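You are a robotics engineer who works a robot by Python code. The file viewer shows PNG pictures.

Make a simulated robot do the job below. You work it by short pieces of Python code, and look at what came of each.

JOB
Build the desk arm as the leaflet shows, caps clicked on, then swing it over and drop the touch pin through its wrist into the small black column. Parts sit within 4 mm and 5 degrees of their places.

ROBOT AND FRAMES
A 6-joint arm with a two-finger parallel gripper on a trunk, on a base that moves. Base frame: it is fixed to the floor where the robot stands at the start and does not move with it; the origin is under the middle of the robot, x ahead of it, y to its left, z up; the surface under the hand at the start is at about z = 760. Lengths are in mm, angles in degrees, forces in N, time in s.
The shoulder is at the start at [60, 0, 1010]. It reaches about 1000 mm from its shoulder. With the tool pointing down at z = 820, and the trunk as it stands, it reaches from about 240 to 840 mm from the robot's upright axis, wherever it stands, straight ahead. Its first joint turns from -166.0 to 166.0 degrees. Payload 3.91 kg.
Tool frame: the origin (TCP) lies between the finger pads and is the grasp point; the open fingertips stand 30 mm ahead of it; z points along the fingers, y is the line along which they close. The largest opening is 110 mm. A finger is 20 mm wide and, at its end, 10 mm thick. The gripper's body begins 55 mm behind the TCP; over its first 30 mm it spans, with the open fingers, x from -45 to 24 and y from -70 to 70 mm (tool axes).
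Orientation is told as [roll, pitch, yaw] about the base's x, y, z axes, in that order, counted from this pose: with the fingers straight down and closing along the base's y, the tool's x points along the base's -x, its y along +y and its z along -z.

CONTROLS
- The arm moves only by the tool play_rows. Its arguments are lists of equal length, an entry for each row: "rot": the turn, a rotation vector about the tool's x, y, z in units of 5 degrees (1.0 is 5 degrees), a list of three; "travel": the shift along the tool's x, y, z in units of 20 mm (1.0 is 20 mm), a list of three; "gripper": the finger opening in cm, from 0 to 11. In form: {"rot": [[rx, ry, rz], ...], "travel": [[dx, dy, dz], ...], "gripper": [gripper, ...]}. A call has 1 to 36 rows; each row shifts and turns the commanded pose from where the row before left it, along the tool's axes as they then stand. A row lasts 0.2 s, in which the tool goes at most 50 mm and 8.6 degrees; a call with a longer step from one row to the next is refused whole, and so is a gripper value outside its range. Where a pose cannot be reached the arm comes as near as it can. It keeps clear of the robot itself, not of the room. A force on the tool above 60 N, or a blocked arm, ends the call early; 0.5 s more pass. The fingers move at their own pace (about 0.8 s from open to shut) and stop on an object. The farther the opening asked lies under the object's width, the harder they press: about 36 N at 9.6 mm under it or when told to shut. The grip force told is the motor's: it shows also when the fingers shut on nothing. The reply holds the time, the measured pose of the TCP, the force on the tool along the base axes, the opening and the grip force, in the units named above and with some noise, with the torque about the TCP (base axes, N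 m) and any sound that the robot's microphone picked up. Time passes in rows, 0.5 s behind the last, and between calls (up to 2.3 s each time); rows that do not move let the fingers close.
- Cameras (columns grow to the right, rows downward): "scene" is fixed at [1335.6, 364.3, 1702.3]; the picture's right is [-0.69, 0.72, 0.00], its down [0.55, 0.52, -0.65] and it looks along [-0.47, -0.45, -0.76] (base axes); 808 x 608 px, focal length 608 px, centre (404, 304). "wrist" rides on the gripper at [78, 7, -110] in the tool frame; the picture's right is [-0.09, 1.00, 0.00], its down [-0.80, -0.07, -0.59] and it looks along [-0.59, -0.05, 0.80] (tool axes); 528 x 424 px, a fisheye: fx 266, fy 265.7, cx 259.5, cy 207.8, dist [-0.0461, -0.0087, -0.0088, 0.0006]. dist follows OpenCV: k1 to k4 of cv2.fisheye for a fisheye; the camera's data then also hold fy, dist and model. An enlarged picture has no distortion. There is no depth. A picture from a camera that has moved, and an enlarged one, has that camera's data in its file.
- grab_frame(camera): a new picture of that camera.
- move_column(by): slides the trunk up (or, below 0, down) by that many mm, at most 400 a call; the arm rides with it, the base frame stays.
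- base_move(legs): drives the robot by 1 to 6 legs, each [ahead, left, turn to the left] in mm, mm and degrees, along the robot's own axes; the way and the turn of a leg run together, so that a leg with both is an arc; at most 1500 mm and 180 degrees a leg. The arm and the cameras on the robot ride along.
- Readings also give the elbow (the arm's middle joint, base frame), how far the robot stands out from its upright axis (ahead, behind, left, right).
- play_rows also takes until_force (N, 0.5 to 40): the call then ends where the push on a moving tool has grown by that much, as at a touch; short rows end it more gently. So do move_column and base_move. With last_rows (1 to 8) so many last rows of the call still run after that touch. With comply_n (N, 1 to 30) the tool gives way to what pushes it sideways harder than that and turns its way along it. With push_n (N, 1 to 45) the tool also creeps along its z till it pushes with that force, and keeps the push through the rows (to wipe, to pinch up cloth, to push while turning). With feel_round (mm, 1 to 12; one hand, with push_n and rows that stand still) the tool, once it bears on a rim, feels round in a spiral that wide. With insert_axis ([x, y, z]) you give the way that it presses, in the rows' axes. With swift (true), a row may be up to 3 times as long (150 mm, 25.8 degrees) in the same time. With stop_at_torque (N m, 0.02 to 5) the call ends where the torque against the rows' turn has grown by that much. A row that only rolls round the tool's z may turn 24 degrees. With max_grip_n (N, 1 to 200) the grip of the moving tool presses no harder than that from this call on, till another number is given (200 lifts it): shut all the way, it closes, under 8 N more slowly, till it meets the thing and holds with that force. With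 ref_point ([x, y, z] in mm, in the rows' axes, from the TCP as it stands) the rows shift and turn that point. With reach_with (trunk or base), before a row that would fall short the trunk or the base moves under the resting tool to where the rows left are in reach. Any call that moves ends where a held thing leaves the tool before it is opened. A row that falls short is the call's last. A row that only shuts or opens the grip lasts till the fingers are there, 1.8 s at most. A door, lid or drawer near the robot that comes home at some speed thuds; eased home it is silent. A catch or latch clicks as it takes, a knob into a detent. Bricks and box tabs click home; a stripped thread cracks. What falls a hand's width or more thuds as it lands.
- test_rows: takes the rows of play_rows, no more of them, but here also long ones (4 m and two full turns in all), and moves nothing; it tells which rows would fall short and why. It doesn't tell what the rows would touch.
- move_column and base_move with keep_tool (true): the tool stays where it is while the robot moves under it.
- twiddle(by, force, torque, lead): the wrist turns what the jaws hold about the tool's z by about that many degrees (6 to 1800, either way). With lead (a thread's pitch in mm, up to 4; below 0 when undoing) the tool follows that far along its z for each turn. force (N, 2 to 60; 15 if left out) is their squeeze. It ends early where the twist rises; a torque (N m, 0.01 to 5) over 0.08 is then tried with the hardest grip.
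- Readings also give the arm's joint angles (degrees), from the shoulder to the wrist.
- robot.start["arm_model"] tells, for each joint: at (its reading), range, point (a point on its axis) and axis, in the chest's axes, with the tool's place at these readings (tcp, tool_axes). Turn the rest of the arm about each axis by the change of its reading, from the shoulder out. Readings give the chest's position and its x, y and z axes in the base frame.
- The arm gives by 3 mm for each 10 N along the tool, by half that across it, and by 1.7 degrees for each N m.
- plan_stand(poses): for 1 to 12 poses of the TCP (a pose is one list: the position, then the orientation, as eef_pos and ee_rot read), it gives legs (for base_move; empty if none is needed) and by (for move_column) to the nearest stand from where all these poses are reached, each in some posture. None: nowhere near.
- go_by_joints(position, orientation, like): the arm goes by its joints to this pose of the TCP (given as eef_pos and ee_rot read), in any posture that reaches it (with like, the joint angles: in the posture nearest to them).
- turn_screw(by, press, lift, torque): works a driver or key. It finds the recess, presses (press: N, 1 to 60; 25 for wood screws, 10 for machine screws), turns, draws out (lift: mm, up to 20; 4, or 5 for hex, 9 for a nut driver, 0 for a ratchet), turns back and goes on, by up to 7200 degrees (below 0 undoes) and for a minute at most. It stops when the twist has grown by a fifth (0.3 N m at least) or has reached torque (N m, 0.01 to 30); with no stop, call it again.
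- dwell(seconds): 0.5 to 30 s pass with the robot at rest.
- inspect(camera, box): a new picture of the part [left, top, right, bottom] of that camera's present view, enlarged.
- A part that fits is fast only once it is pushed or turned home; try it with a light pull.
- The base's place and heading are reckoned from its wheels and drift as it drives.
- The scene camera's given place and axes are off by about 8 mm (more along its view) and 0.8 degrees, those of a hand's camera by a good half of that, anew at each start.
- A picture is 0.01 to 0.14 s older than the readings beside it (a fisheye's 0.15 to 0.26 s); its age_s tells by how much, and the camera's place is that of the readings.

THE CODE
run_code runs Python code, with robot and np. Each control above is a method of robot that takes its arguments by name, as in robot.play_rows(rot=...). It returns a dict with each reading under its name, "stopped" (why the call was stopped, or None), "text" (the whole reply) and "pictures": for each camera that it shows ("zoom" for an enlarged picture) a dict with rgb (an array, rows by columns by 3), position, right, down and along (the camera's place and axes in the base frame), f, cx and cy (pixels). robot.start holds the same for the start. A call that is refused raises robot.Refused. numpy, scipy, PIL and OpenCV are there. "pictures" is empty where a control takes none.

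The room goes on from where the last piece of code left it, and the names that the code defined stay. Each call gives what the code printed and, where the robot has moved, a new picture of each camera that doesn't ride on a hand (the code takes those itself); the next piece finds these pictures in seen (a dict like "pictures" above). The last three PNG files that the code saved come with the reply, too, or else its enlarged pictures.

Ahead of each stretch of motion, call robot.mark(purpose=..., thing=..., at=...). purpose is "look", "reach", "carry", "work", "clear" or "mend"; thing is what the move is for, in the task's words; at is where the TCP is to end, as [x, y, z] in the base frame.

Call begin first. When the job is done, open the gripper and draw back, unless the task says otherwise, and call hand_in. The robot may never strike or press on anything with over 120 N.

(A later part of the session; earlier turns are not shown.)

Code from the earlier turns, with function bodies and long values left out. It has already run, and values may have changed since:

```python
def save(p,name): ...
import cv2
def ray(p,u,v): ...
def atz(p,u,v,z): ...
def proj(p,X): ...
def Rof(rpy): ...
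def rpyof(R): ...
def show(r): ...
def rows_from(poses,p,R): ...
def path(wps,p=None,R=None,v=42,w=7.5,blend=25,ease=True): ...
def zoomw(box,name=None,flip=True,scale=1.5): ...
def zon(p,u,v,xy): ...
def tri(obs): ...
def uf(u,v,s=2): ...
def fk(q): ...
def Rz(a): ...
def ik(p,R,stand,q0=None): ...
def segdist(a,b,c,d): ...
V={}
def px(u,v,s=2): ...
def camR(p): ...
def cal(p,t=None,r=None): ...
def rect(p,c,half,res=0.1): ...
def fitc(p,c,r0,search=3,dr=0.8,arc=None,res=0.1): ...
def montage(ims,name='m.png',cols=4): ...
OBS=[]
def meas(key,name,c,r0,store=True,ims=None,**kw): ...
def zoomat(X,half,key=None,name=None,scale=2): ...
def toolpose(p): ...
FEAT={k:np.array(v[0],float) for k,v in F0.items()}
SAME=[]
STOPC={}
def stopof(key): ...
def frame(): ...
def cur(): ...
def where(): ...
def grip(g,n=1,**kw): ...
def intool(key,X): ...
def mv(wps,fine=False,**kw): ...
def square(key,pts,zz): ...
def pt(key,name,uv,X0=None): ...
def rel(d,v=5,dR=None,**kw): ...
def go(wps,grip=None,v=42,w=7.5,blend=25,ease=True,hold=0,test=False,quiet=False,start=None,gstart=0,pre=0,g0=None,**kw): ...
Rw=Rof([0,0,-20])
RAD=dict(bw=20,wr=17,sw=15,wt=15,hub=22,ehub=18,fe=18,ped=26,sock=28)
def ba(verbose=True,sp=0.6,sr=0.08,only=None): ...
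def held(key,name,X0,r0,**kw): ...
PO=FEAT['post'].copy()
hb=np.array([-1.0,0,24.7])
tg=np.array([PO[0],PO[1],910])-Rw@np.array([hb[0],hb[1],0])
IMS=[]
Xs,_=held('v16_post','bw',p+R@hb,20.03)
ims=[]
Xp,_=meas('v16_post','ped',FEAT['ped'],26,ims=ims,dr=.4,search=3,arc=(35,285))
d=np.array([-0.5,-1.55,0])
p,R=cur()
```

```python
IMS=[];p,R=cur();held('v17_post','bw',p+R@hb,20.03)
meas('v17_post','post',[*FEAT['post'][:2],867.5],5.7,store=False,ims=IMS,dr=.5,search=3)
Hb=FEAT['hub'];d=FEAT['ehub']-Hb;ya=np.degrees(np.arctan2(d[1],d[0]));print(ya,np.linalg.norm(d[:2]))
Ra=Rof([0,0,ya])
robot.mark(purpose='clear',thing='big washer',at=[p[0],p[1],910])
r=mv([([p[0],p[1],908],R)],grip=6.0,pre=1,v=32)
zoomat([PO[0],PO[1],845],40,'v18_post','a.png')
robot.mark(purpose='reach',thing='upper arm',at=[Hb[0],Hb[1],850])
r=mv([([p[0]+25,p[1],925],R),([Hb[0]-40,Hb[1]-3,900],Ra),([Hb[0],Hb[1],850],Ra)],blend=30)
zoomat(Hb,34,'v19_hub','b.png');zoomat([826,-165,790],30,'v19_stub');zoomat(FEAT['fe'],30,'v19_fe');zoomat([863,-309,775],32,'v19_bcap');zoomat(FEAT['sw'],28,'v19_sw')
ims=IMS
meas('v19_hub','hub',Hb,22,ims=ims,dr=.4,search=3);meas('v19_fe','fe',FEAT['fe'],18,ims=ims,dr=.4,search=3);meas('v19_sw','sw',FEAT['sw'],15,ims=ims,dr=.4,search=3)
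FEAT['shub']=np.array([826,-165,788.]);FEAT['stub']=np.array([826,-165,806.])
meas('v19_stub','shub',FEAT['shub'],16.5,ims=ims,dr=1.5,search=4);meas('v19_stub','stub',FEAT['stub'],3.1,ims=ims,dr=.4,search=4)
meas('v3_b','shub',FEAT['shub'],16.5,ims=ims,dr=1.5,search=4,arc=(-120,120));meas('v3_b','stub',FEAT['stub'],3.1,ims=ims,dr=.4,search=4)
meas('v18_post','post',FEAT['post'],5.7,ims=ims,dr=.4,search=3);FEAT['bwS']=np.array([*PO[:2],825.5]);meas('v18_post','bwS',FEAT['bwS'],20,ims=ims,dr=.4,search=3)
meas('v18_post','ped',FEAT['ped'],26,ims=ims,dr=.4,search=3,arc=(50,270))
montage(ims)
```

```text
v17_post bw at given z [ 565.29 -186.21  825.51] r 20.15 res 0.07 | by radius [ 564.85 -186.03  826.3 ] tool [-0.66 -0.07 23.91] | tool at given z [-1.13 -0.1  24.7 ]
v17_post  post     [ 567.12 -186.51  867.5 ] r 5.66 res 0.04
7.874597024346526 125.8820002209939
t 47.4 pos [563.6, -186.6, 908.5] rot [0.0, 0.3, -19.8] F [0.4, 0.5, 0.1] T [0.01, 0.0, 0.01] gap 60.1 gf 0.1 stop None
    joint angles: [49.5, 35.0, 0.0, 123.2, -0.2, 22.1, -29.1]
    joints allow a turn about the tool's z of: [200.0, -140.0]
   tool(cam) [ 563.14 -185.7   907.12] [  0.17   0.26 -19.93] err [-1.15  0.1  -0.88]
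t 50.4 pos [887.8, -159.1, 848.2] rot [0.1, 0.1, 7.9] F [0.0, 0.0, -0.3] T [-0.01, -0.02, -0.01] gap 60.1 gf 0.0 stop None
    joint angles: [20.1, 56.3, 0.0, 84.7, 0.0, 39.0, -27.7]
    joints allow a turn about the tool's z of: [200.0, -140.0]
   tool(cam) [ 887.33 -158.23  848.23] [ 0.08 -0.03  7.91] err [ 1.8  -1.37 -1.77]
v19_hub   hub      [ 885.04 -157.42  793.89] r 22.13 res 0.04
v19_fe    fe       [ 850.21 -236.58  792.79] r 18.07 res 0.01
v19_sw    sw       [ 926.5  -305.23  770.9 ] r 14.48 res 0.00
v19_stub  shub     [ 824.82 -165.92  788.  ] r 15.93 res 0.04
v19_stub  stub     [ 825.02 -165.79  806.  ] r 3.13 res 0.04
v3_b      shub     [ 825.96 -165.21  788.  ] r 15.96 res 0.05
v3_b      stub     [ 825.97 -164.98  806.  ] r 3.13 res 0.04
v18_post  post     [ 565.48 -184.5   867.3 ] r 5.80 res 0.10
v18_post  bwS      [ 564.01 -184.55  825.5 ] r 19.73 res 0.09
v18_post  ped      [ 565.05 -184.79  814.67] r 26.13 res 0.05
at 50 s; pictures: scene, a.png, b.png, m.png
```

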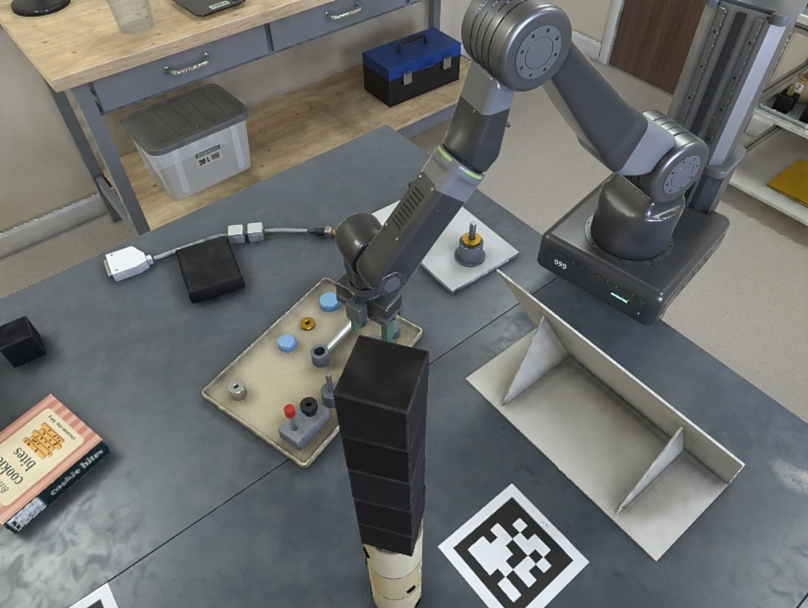

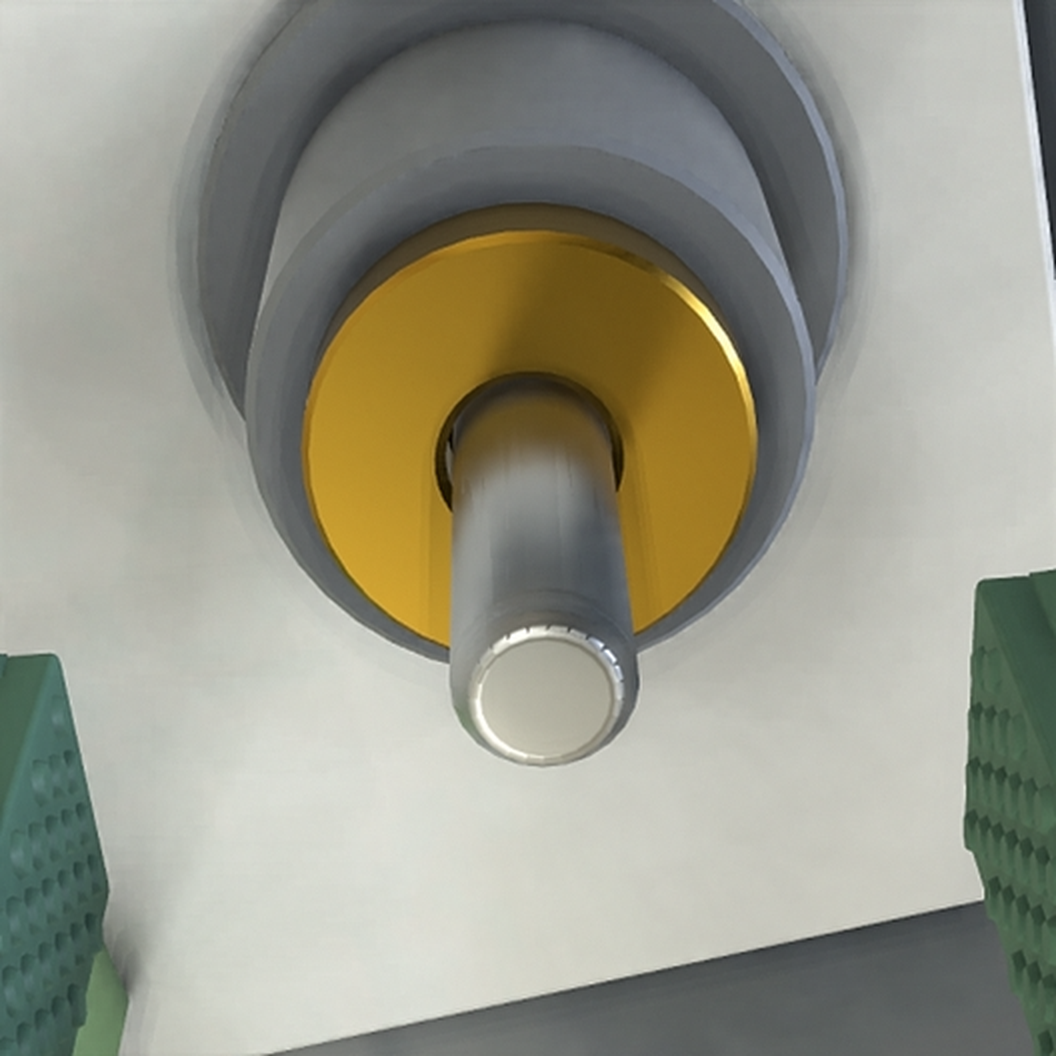

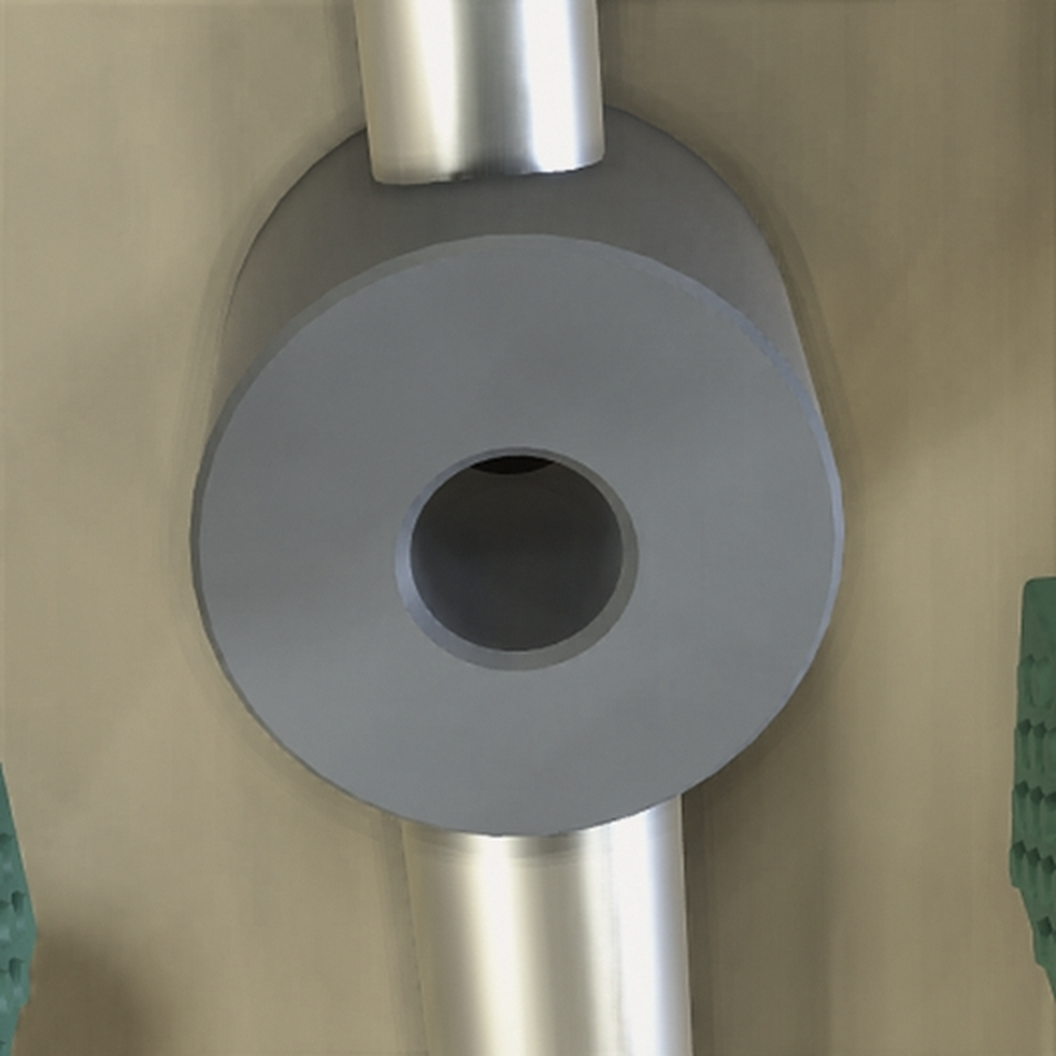

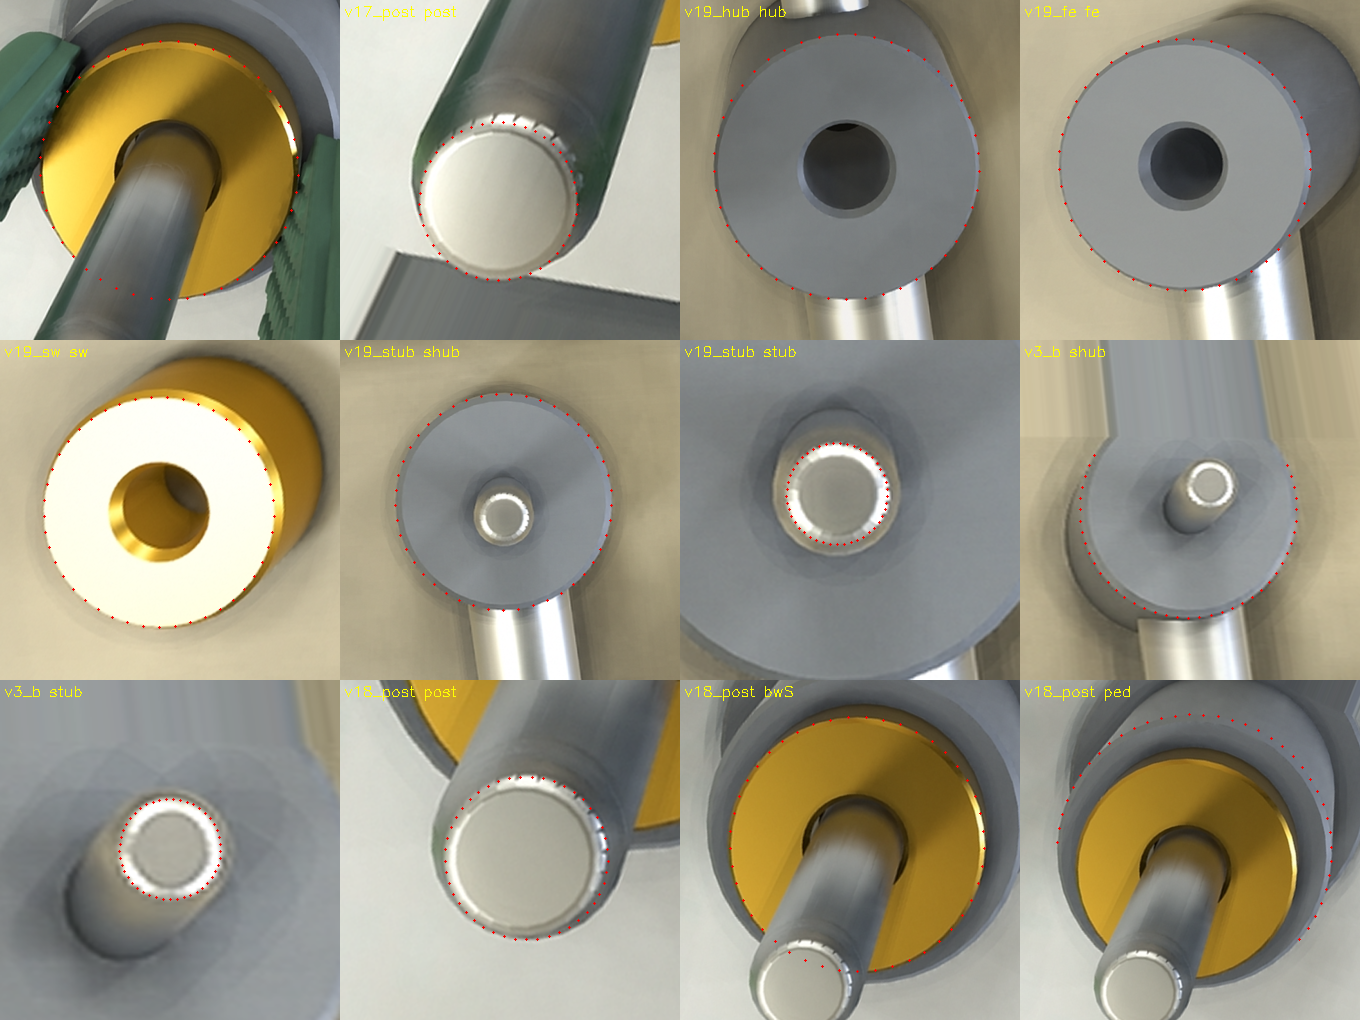

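```python
OBS[:]=[o for o in OBS if not((o[0]=='v19_sw') or o[1]=='bwS')]
RAD['shub']=16;SAME.append(('stub','shub'))
Xh,_=meas('v19_hub','hub',Hb,22,dr=.4,search=3)
ba(only=['hub','ehub','shub','stub','post','ped','fe'])
Xh=FEAT['hub']-STOPC['v19'][:3]
robot.mark(purpose='reach',thing='upper arm',at=[Xh[0],Xh[1],795])
r=mv([([Xh[0],Xh[1],825],Ra),([Xh[0],Xh[1],795],Ra)],fine=True,v=22,grip=5.4)
r=grip(0,n=2);p,R=where()
zoomat(Hb,36,'v20_hub','a.png');zoomat(FEAT['shub'],26,'v20_stub')
IMS=[];Xs,_=held('v20_hub','hub',FEAT['hub'],22.02);hh=intool('v20_hub',Xs)
Xs2,_=held('v20_stub','shub',FEAT['shub'],16.02);hs=intool('v20_stub',Xs2);montage(IMS)
```

```text
v19_hub   hub      [ 885.04 -157.42  793.89] r 22.13 res 0.04
cam dt(tool) [ 0.99 -2.85  0.92] dr [ 0.28 -0.14 -0.04] sd [0.42 0.59 1.8  0.14 0.14 0.11] finger [ 9.71 29.67  0.59] rb 0.04 cost 34.9
  hub    [ 885.85 -156.98  793.34] sd [0.93 0.46 1.8 ] r [21.71 22.24 22.12 22.06] err [0.27 0.09 0.16 0.03]
  ehub   [1010.62 -139.7   792.25] sd [1.   0.5  1.87] r [18.1  18.13 18.11 18.08] err [0.13 0.09 0.08 0.1 ]
  fe     [ 851.2  -235.99  791.95] sd [0.88 0.46 1.83] r [17.69 18.12 18.04] err [0.14 0.14 0.02]
  post   [ 565.89 -185.39  866.74] sd [0.99 0.52 1.75] r [5.8  5.63 5.85 5.79] err [0.11 0.05 0.02 0.1 ]
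  ped    [ 565.56 -185.47  814.27] sd [0.98 0.53 1.76] r [26.09 26.01 26.03 26.07 26.08] err [0.04 0.06 0.07 0.08 0.07]
  shub   [ 826.09 -165.45  785.35] sd [0.94 0.51 1.98] r [16.09 16.07] err [0.06 0.03]
  stub   [ 826.19 -165.37  803.97] sd [0.94 0.51 2.03] r [3.15 3.15] err [0.02 0.03]
   v16 [-0.78  0.39 -0.4   0.03  0.05  0.  ]
   v18 [ 0.11 -0.61 -0.02 -0.02 -0.02 -0.01]
   v19 [ 0.49  0.32 -0.2   0.02 -0.02  0.01]
t 51.8 pos [886.3, -158.1, 796.1] rot [-0.2, -0.2, 7.9] F [-0.1, 0.3, 0.3] T [-0.01, 0.0, 0.0] gap 54.1 gf 0.2 stop None
    joint angles: [20.0, 62.2, 0.0, 84.3, -0.3, 33.3, -27.3]
    joints allow a turn about the tool's z of: [200.0, -140.0]
   tool(cam) [ 885.7  -156.83  795.88] [-0.21 -0.18  7.93] err [0.34 0.47 0.88]
t 53.0 pos [886.1, -158.6, 796.3] rot [-0.1, -0.1, 7.9] F [-0.1, 0.5, 0.5] T [-0.03, -0.01, -0.01] gap 43.5 gf 35.7 stop None
    mean force: [0.36, 0.08, 0.25]
    joint angles: [20.1, 62.2, 0.0, 84.2, -0.1, 33.5, -27.6]
    joints allow a turn about the tool's z of: [200.0, -140.0]
   tool(cam) [ 885.59 -157.66  796.24] [ 0.01 -0.11  7.98]
v20_hub hub at given z [ 887.27 -157.52  793.34] r 21.95 res 0.06 | by radius [ 887.51 -157.5   793.01] tool [-1.92 -0.11  3.24] | tool at given z [-1.68 -0.09  2.91]
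v20_stub shub at given z [ 827.58 -166.02  785.35] r 16.06 res 0.02 | by radius [ 827.53 -166.02  785.65] tool [58.68 -0.21 10.48] | tool at given z [58.63 -0.22 10.78]
at 53 s; pictures: scene, a.png, m.png
```

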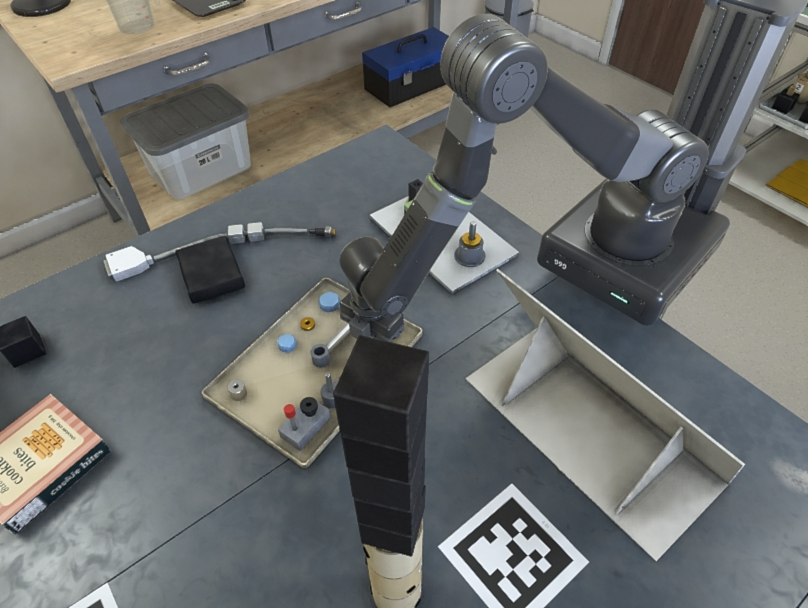

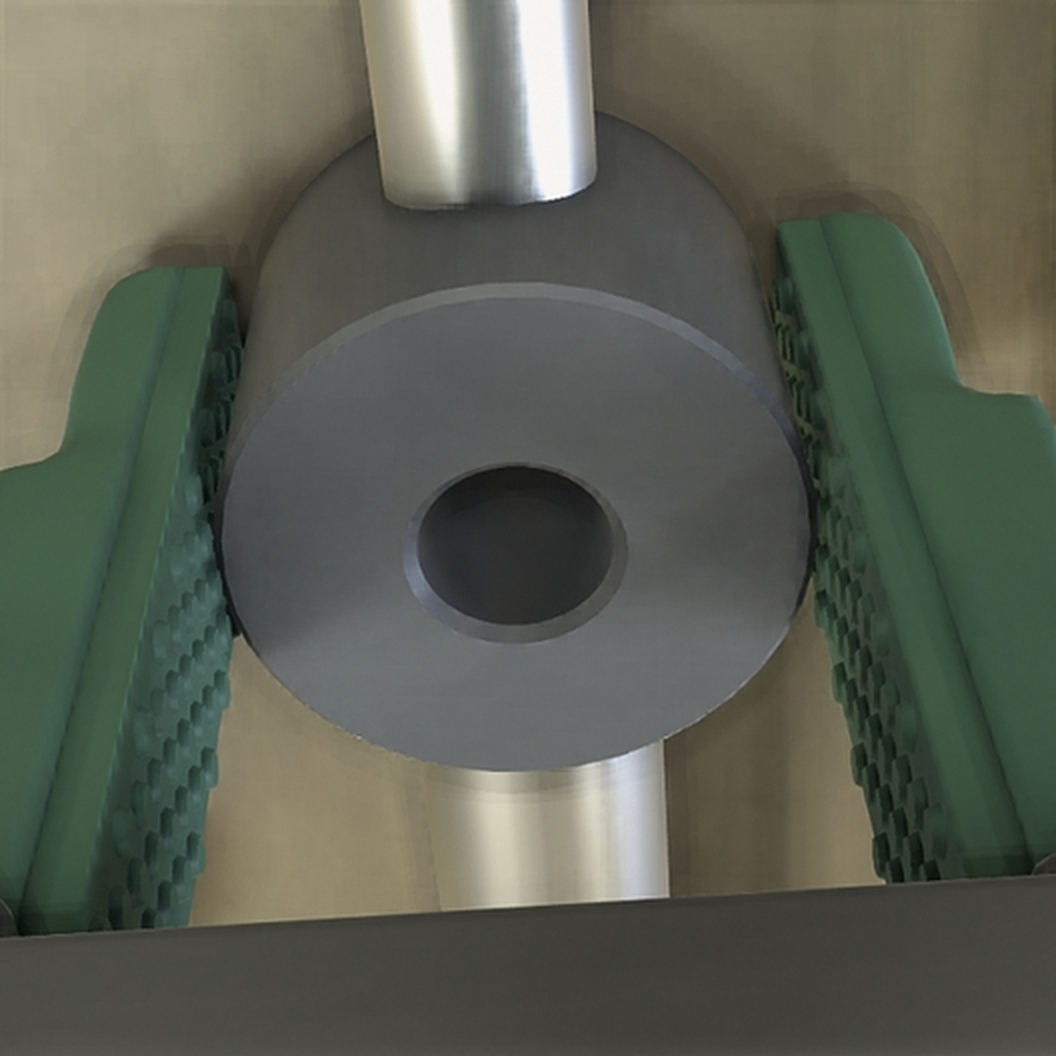

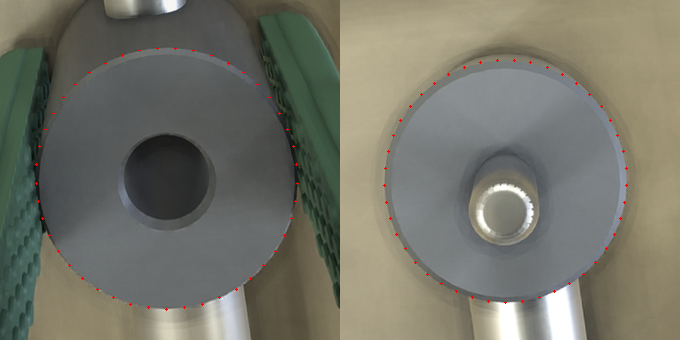

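```python
PO=FEAT['post'].copy();Ru=Rof([0,0,-136.1])
tg=np.array([PO[0],PO[1],911])-Ru@np.array([-1.8,-0.1,0])
p,R=cur()
wps=[([p[0],p[1],835],Ra),([p[0]-25,p[1]-8,905],Rof([0,0,0])),([740,-200,940],Rof([0,0,-62])),([tg[0]+6,tg[1],940],Rof([0,0,-130])),([tg[0],tg[1],925],Ru),(tg,Ru)]
t=mv(wps,v=30,blend=20,test=True)
if 'every row' in t['text']:
    robot.mark(purpose='carry',thing='upper arm',at=[tg[0],tg[1],861])
    r=mv(wps,v=30,blend=20)
    p,R=cur()
    zoomat(p+R@hh+[0,0,-30],48,'v21_hub','a.png');zoomat(p+R@hs,26,'v21_stub');zoomat(FEAT['ped'],36,'v21_ped','b.png')
    IMS=[];Xs,_=held('v21_hub','hub',p+R@hh,22.02);held('v21_stub','shub',p+R@hs,16.02);montage(IMS)
```

```text
24 every row is in reach
t 58.2 pos [566.4, -183.4, 912.3] rot [-0.1, -0.3, -136.4] F [0.2, -0.7, -1.8] T [0.06, -0.08, -0.01] gap 43.5 gf 36.1 stop None
    joint angles: [48.4, 34.3, 0.0, 123.6, -1.0, 22.2, 89.3]
    joints allow a turn about the tool's z of: [80.0, -260.0]
   tool(cam) [ 566.61 -184.4   910.9 ] [  -0.1    -0.5  -136.39] err [-0.65 -0.19 -0.1 ]
v21_hub hub at given z [ 565.1  -185.6   907.67] r 22.09 res 0.05 | by radius [ 565.31 -185.42  908.04] tool [-1.62 -0.16  2.87] | tool at given z [-1.89 -0.17  3.24]
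v21_stub shub at given z [ 608.84 -143.83  899.9 ] r 16.02 res 0.00 | by radius [ 608.84 -143.83  899.89] tool [58.66 -0.23 10.49] | tool at given z [58.66 -0.23 10.48]
at 58 s; pictures: scene, a.png, b.png, m.png
```

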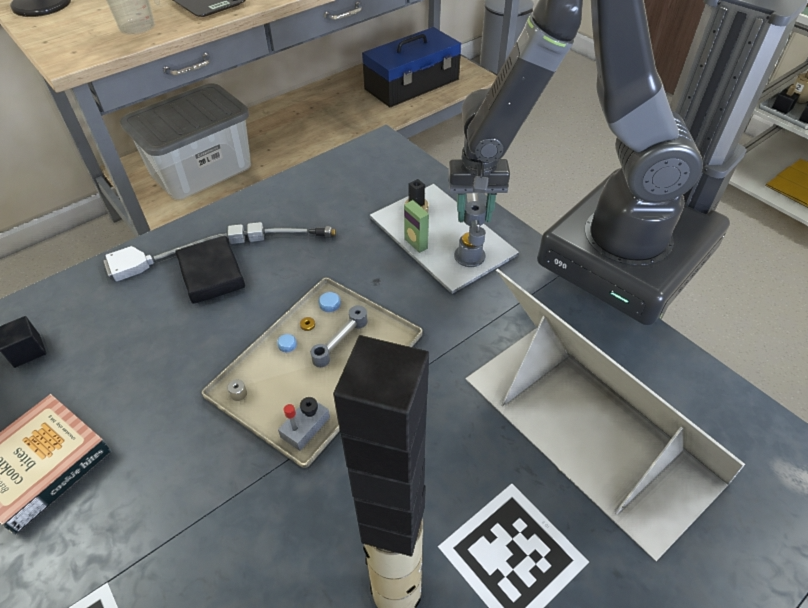

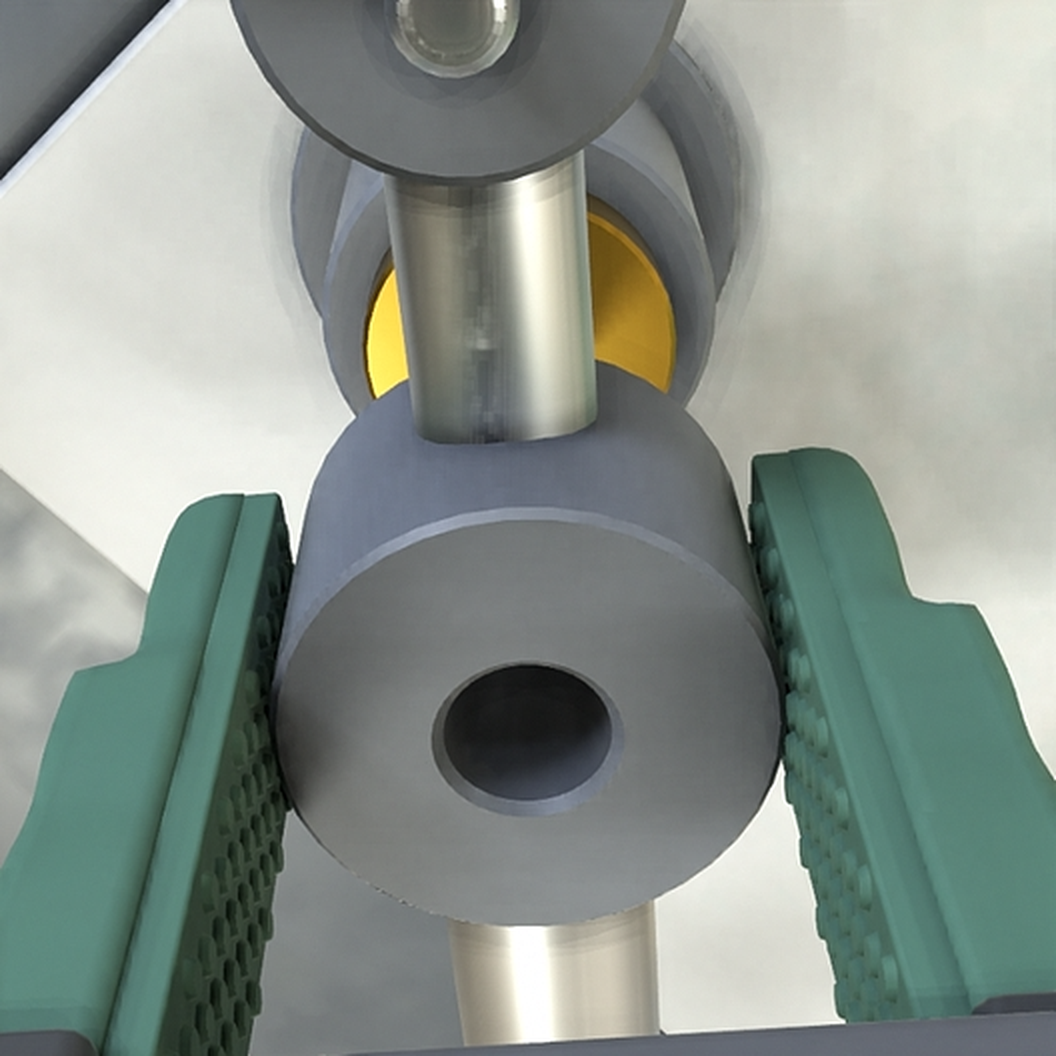

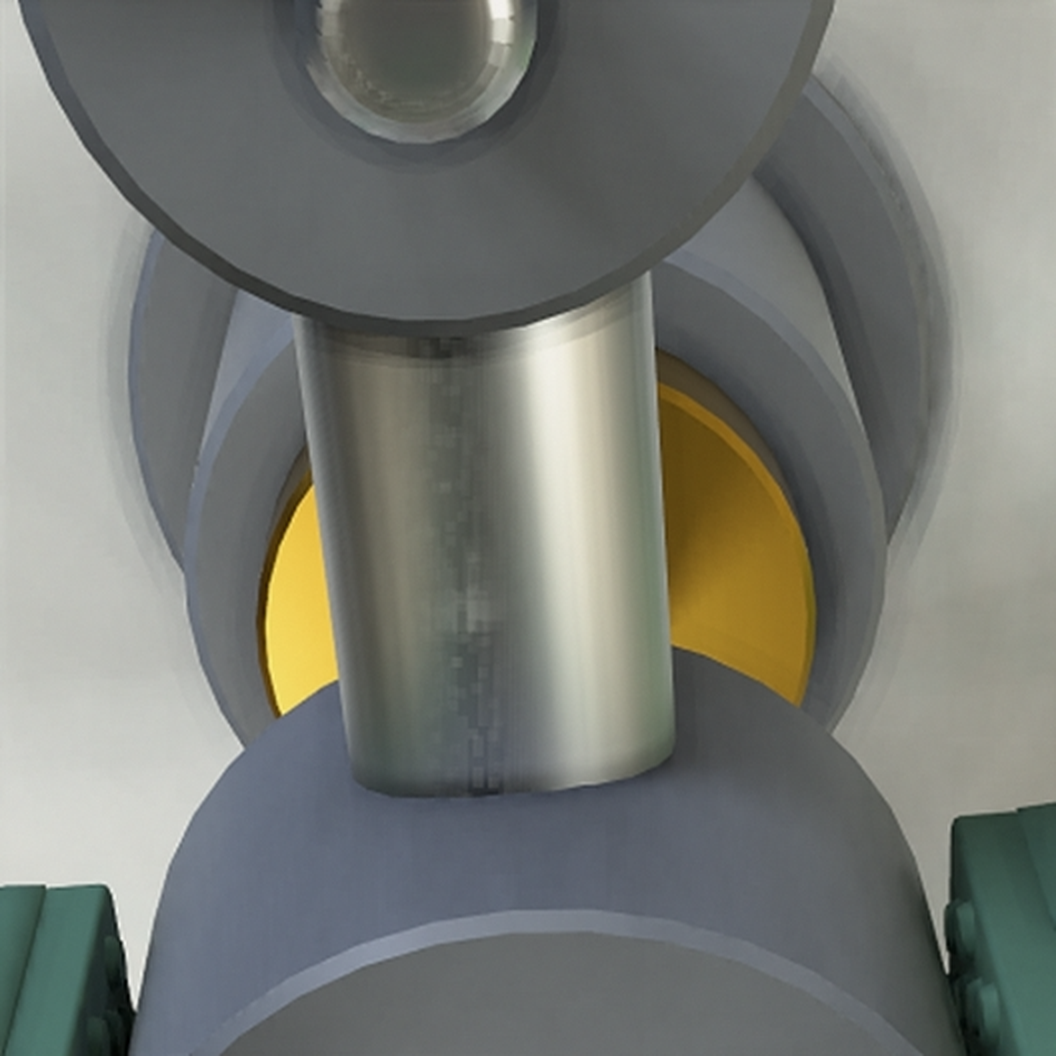

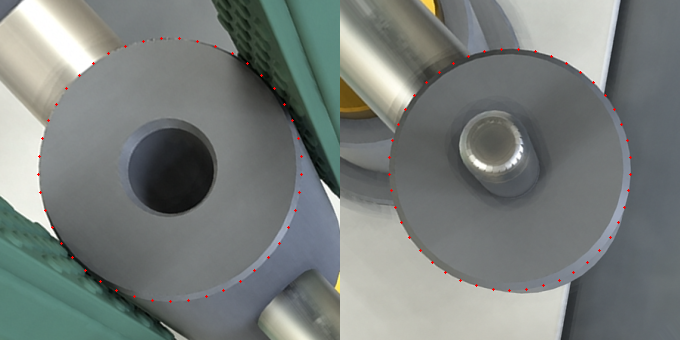

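```python
ims=[];arcs=[(98,158),(-68,18)]
Xp,rp=meas('v21_ped','ped',FEAT['ped'],26.05,ims=ims,dr=.3,search=3,arc=arcs)
Xw,rw=meas('v21_ped','bwS',[*Xp[:2],825.3],20.03,store=False,ims=ims,dr=.3,search=1.5,arc=[(100,155),(-65,12)])
meas('v21_ped','flange',[*Xp[:2],775],34,store=False,ims=ims,dr=1,search=1.5,arc=[(95,135),(-45,5)])
montage(ims)
p,R=cur();print('hub bottom',p+R@np.array([-1.75,-0.15,35]),'ped',Xp)
ba(only=['ped','post'])
```

```text
v21_ped   ped      [ 564.92 -186.24  814.27] r 25.94 res 0.04
v21_ped   bwS      [ 565.39 -186.2   825.3 ] r 19.48 res 0.03
v21_ped   flange   [ 565.27 -186.77  775.  ] r 34.65 res 0.09
hub bottom [ 564.98 -185.67  875.91] ped [ 564.92 -186.24  814.27]
cam dt(tool) [ 1.33 -2.76  0.3 ] dr [ 0.29 -0.16 -0.06] sd [0.38 0.56 1.07 0.14 0.13 0.11] finger [ 9.76 29.69  0.71] rb 0.03 cost 35.5
  post   [ 565.5  -185.45  867.28] sd [0.46 0.42 1.08] r [5.8  5.63 5.84 5.79] err [0.11 0.05 0.02 0.11]
  ped    [ 565.16 -185.55  814.83] sd [0.43 0.41 1.09] r [26.08 25.99 26.02 26.07 26.08 25.96] err [0.04 0.06 0.07 0.07 0.08 0.03]
   v18 [ 0.07 -0.76 -0.07 -0.02 -0.01 -0.01]
   v19 [ 0.53  0.39 -0.19  0.02 -0.02  0.01]
   v21 [ 0.04  0.35  0.12  0.02 -0.   -0.01]
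at 58 s; pictures: m.png
```

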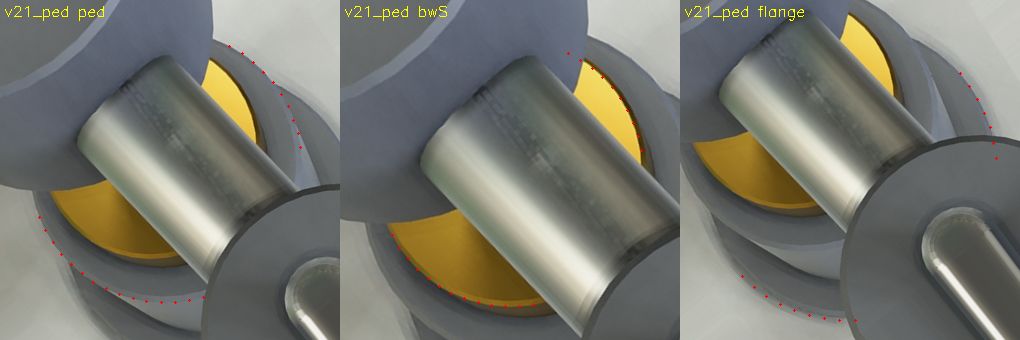

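```python
p,R=cur();IMS=[];Xs,_=held('v21_hub','hub',p+R@hh,22.03);hh=intool('v21_hub',Xs)
tgt=FEAT['ped']-STOPC['v21'][:3]
Rl=Rof([0,-0.05,-136.2])
q=tgt-Rl@np.array([hh[0],hh[1],0]);q[2]=p[2];print('shift',q-p)
r=mv([(q+[0,0,-4],Rl),(q+[0,0,-54],Rl)],fine=True,v=4,blend=2,until_force=9)
p,R=cur();zoomat(p+R@hh,40,'v22_hub','a.png')
```

```text
v21_hub hub at given z [ 564.66 -186.09  907.67] r 21.69 res 0.05 | by radius [ 563.66 -186.95  905.89] tool [-3.85 -0.18  5.04] | tool at given z [-2.55 -0.12  3.24]
shift [1.42 1.03 0.  ]
t 59.9 pos [565.9, -185.1, 899.9] rot [-0.1, -0.1, -136.3] F [-2.5, -3.6, 1.1] T [-0.07, 0.08, -0.06] gap 43.5 gf 35.8 stop stopped in row 6: the force on the tool changed by as much as was asked; the commanded pose now lies on the row's line, as far along as the tool got
    joint angles: [48.7, 36.5, 0.0, 123.5, -0.1, 20.0, 88.0]
    joints allow a turn about the tool's z of: [80.0, -260.0]
    stopped in row 6: the force on the tool changed by as much as was asked; the commanded pose now lies on the row's line, as far along as the tool got
   tool(cam) [ 565.24 -185.46  899.85] [  -0.15   -0.17 -136.34] err [-2.78 -2.09 42.96]
at 60 s; pictures: scene, a.png
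```

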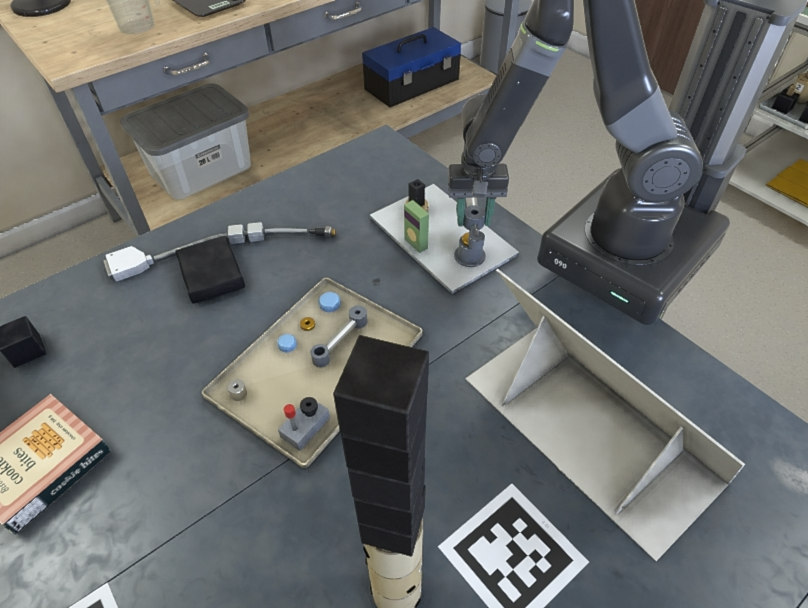

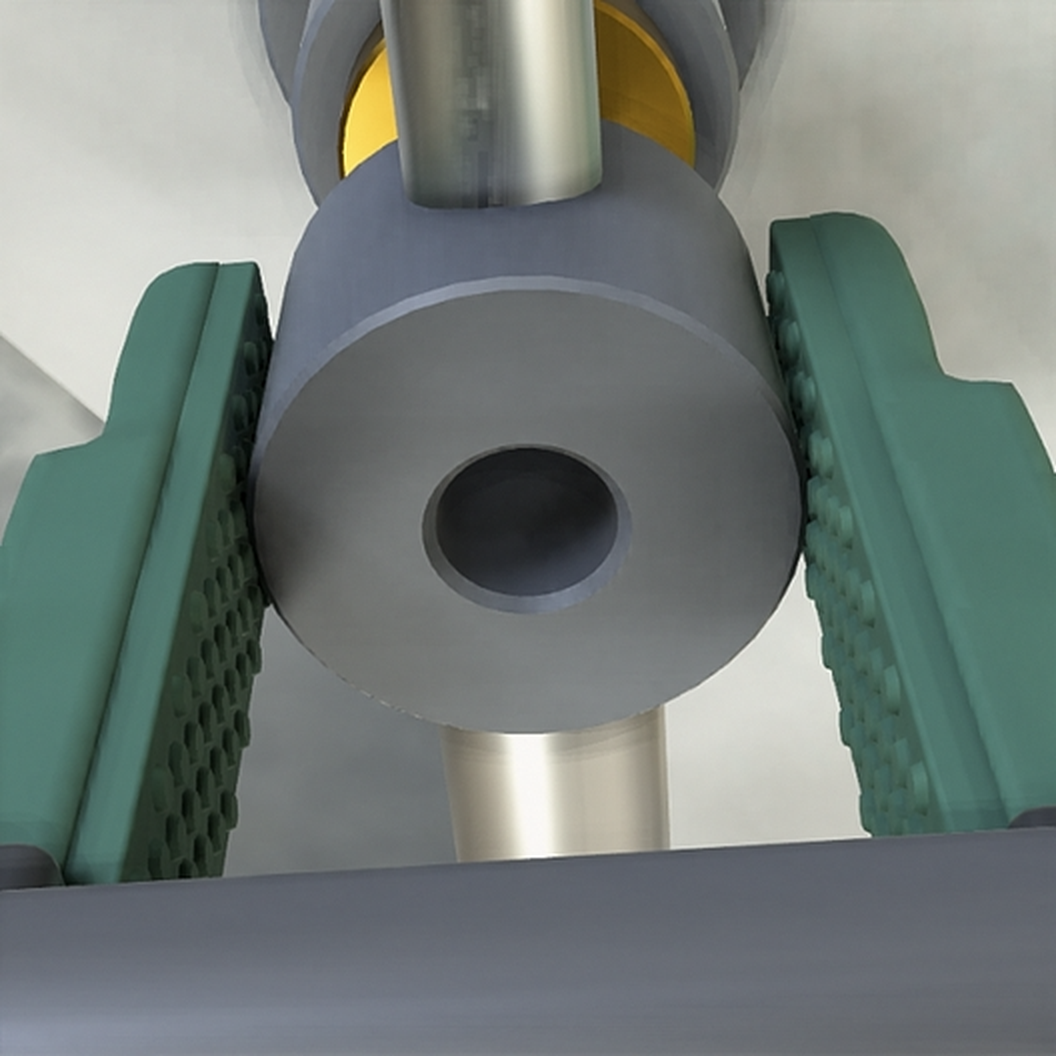

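```python
p,R=cur();IMS=[]
Xs,Xz=held('v22_hub','hub',p+R@np.array([-2,-0.15,3.2]),22.05,dr=0.1,search=1.0)
zoomat(FEAT['ped'],36,'v22_ped')
Xp,rp=meas('v22_ped','ped',FEAT['ped'],26.05,ims=IMS,store=False,dr=.1,search=3,arc=[(98,150),(-55,18)])
montage(IMS);print(Xp-Xs)
```

```text
v22_hub hub at given z [ 563.72 -186.69  896.66] r 22.22 res 0.05 | by radius [ 564.19 -186.29  897.51] tool [-1.33 -0.12  2.34] | tool at given z [-1.94 -0.15  3.2 ]
v22_ped   ped      [ 563.09 -187.17  814.83] r 26.22 res 0.04
[ -1.1   -0.88 -82.68]
at 60 s; pictures: m.png
```

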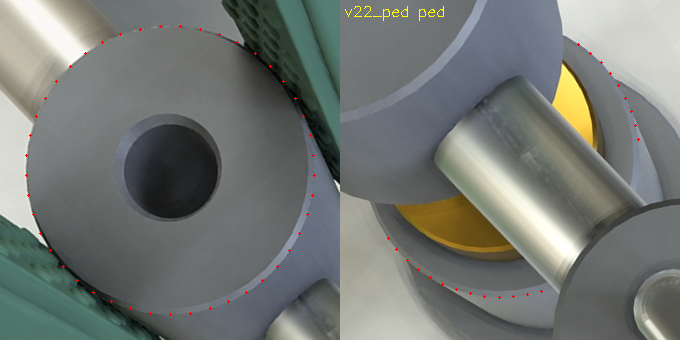

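```python
p,R=cur();d=np.array([-1.2,-1.35,0])
r=mv([(p+d+[0,0,-1],R),(p+d+[0,0,-43],R)],fine=True,v=3.5,blend=1,until_force=12)
p,R=cur();zoomat(p+R@hh,40,'v23_hub','a.png')
```

```text
t 63.1 pos [566.4, -186.7, 859.4] rot [-0.1, 0.3, -136.4] F [-4.3, -1.5, 3.6] T [0.04, -0.05, -0.05] gap 43.5 gf 35.8 stop None
    joint angles: [49.2, 44.4, 0.0, 123.1, 1.1, 12.6, 86.5]
    joints allow a turn about the tool's z of: [90.0, -260.0]
   tool(cam) [ 563.93 -186.45  859.94] [  -0.12    0.13 -136.29] err [-0.11  0.36  3.09]
at 63 s; pictures: scene, a.png
```

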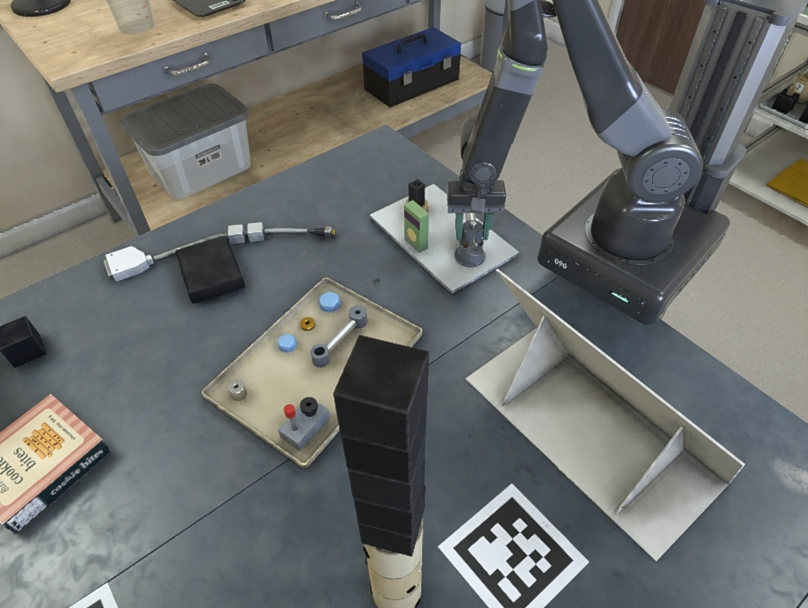

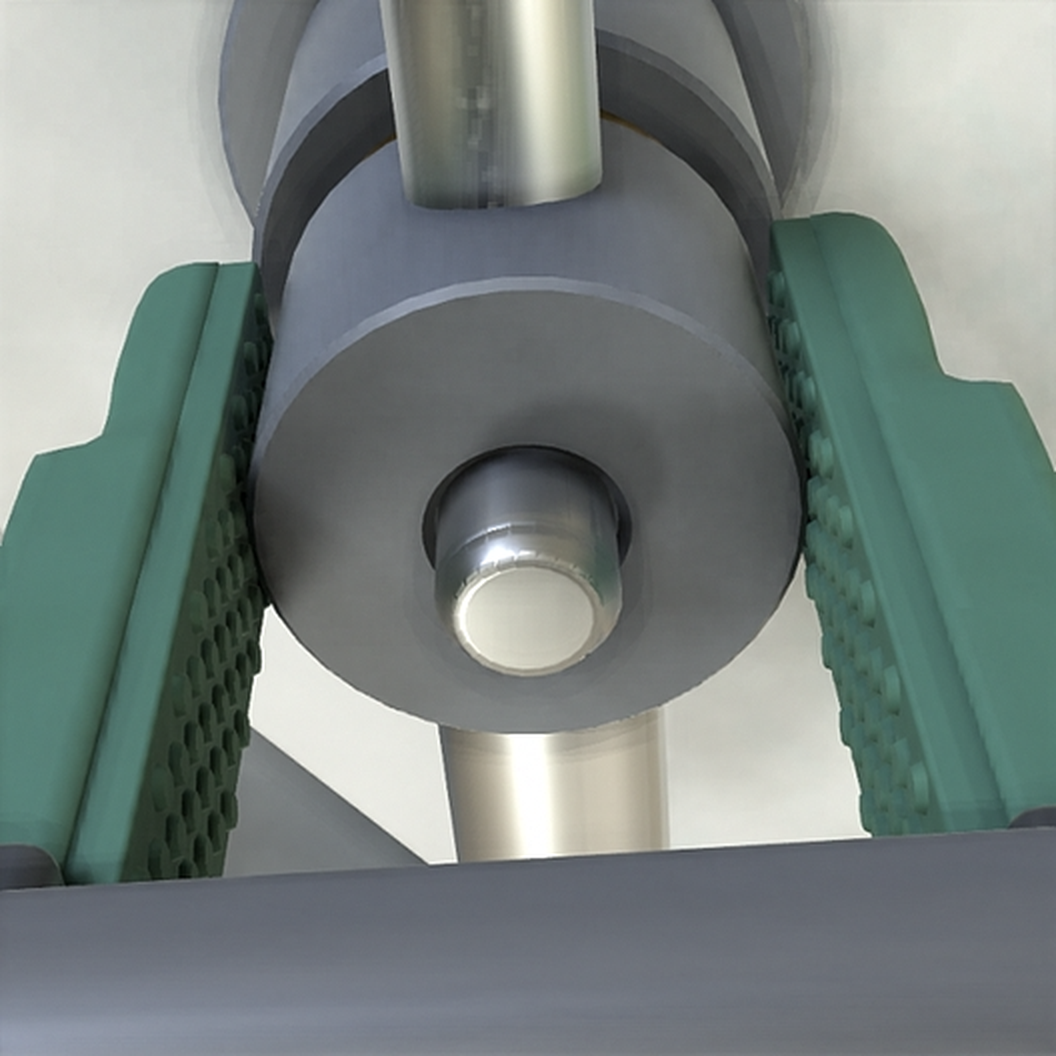

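```python
p,R=cur()
robot.mark(purpose='clear',thing='upper arm',at=[p[0],p[1],912])
r=mv([([p[0],p[1],912],R)],grip=6.0,pre=1,v=30)
zoomat([*FEAT['post'][:2],858],36,'v24_hub','a.png');zoomat([608,-144,850],26,'v24_stub');zoomat([474,-273,880],45,'v24_elb','b.png')
ims=[]
FEAT['hubS']=np.array([*FEAT['post'][:2],857.5]);RAD['hubS']=22
meas('v24_hub','hubS',FEAT['hubS'],22,ims=ims,dr=.2,search=3);meas('v24_hub','post',FEAT['post'],5.7,ims=ims,dr=.3,search=3)
FEAT['shubS']=np.array([608.6,-143.8,850.5]);meas('v24_stub','shubS',FEAT['shubS'],16,ims=ims,dr=.3,search=4)
for key in ('v3_a','v6_bcap','v19_bcap'):
    m=rect(cal(V[key]),[861,-309,772],34,0.2);ims.append(cv2.resize(m,(340,340)))
for key in ('v4_scap','v6_scap'):
    m=rect(cal(V[key]),[987,-290,772],34,0.2);ims.append(cv2.resize(m,(340,340)))
montage(ims)
```

```text
t 66.2 pos [567.6, -183.0, 909.6] rot [0.1, 0.4, -136.1] F [-0.1, 0.4, 0.0] T [0.0, 0.04, 0.0] gap 59.8 gf 0.0 stop None
    joint angles: [48.9, 34.6, 0.0, 123.3, 0.9, 22.0, 86.7]
    joints allow a turn about the tool's z of: [80.0, -260.0]
   tool(cam) [ 566.32 -183.85  908.94] [   0.13    0.25 -136.09] err [ 2.39  2.6  -3.06]
v24_hub   hubS     [ 565.13 -186.22  857.5 ] r 21.80 res 0.06
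v24_hub   post     [ 564.87 -186.46  867.28] r 5.58 res 0.09
v24_stub  shubS    [ 608.59 -144.64  850.5 ] r 15.96 res 0.01
at 66 s; pictures: scene, a.png, b.png, m.png
```

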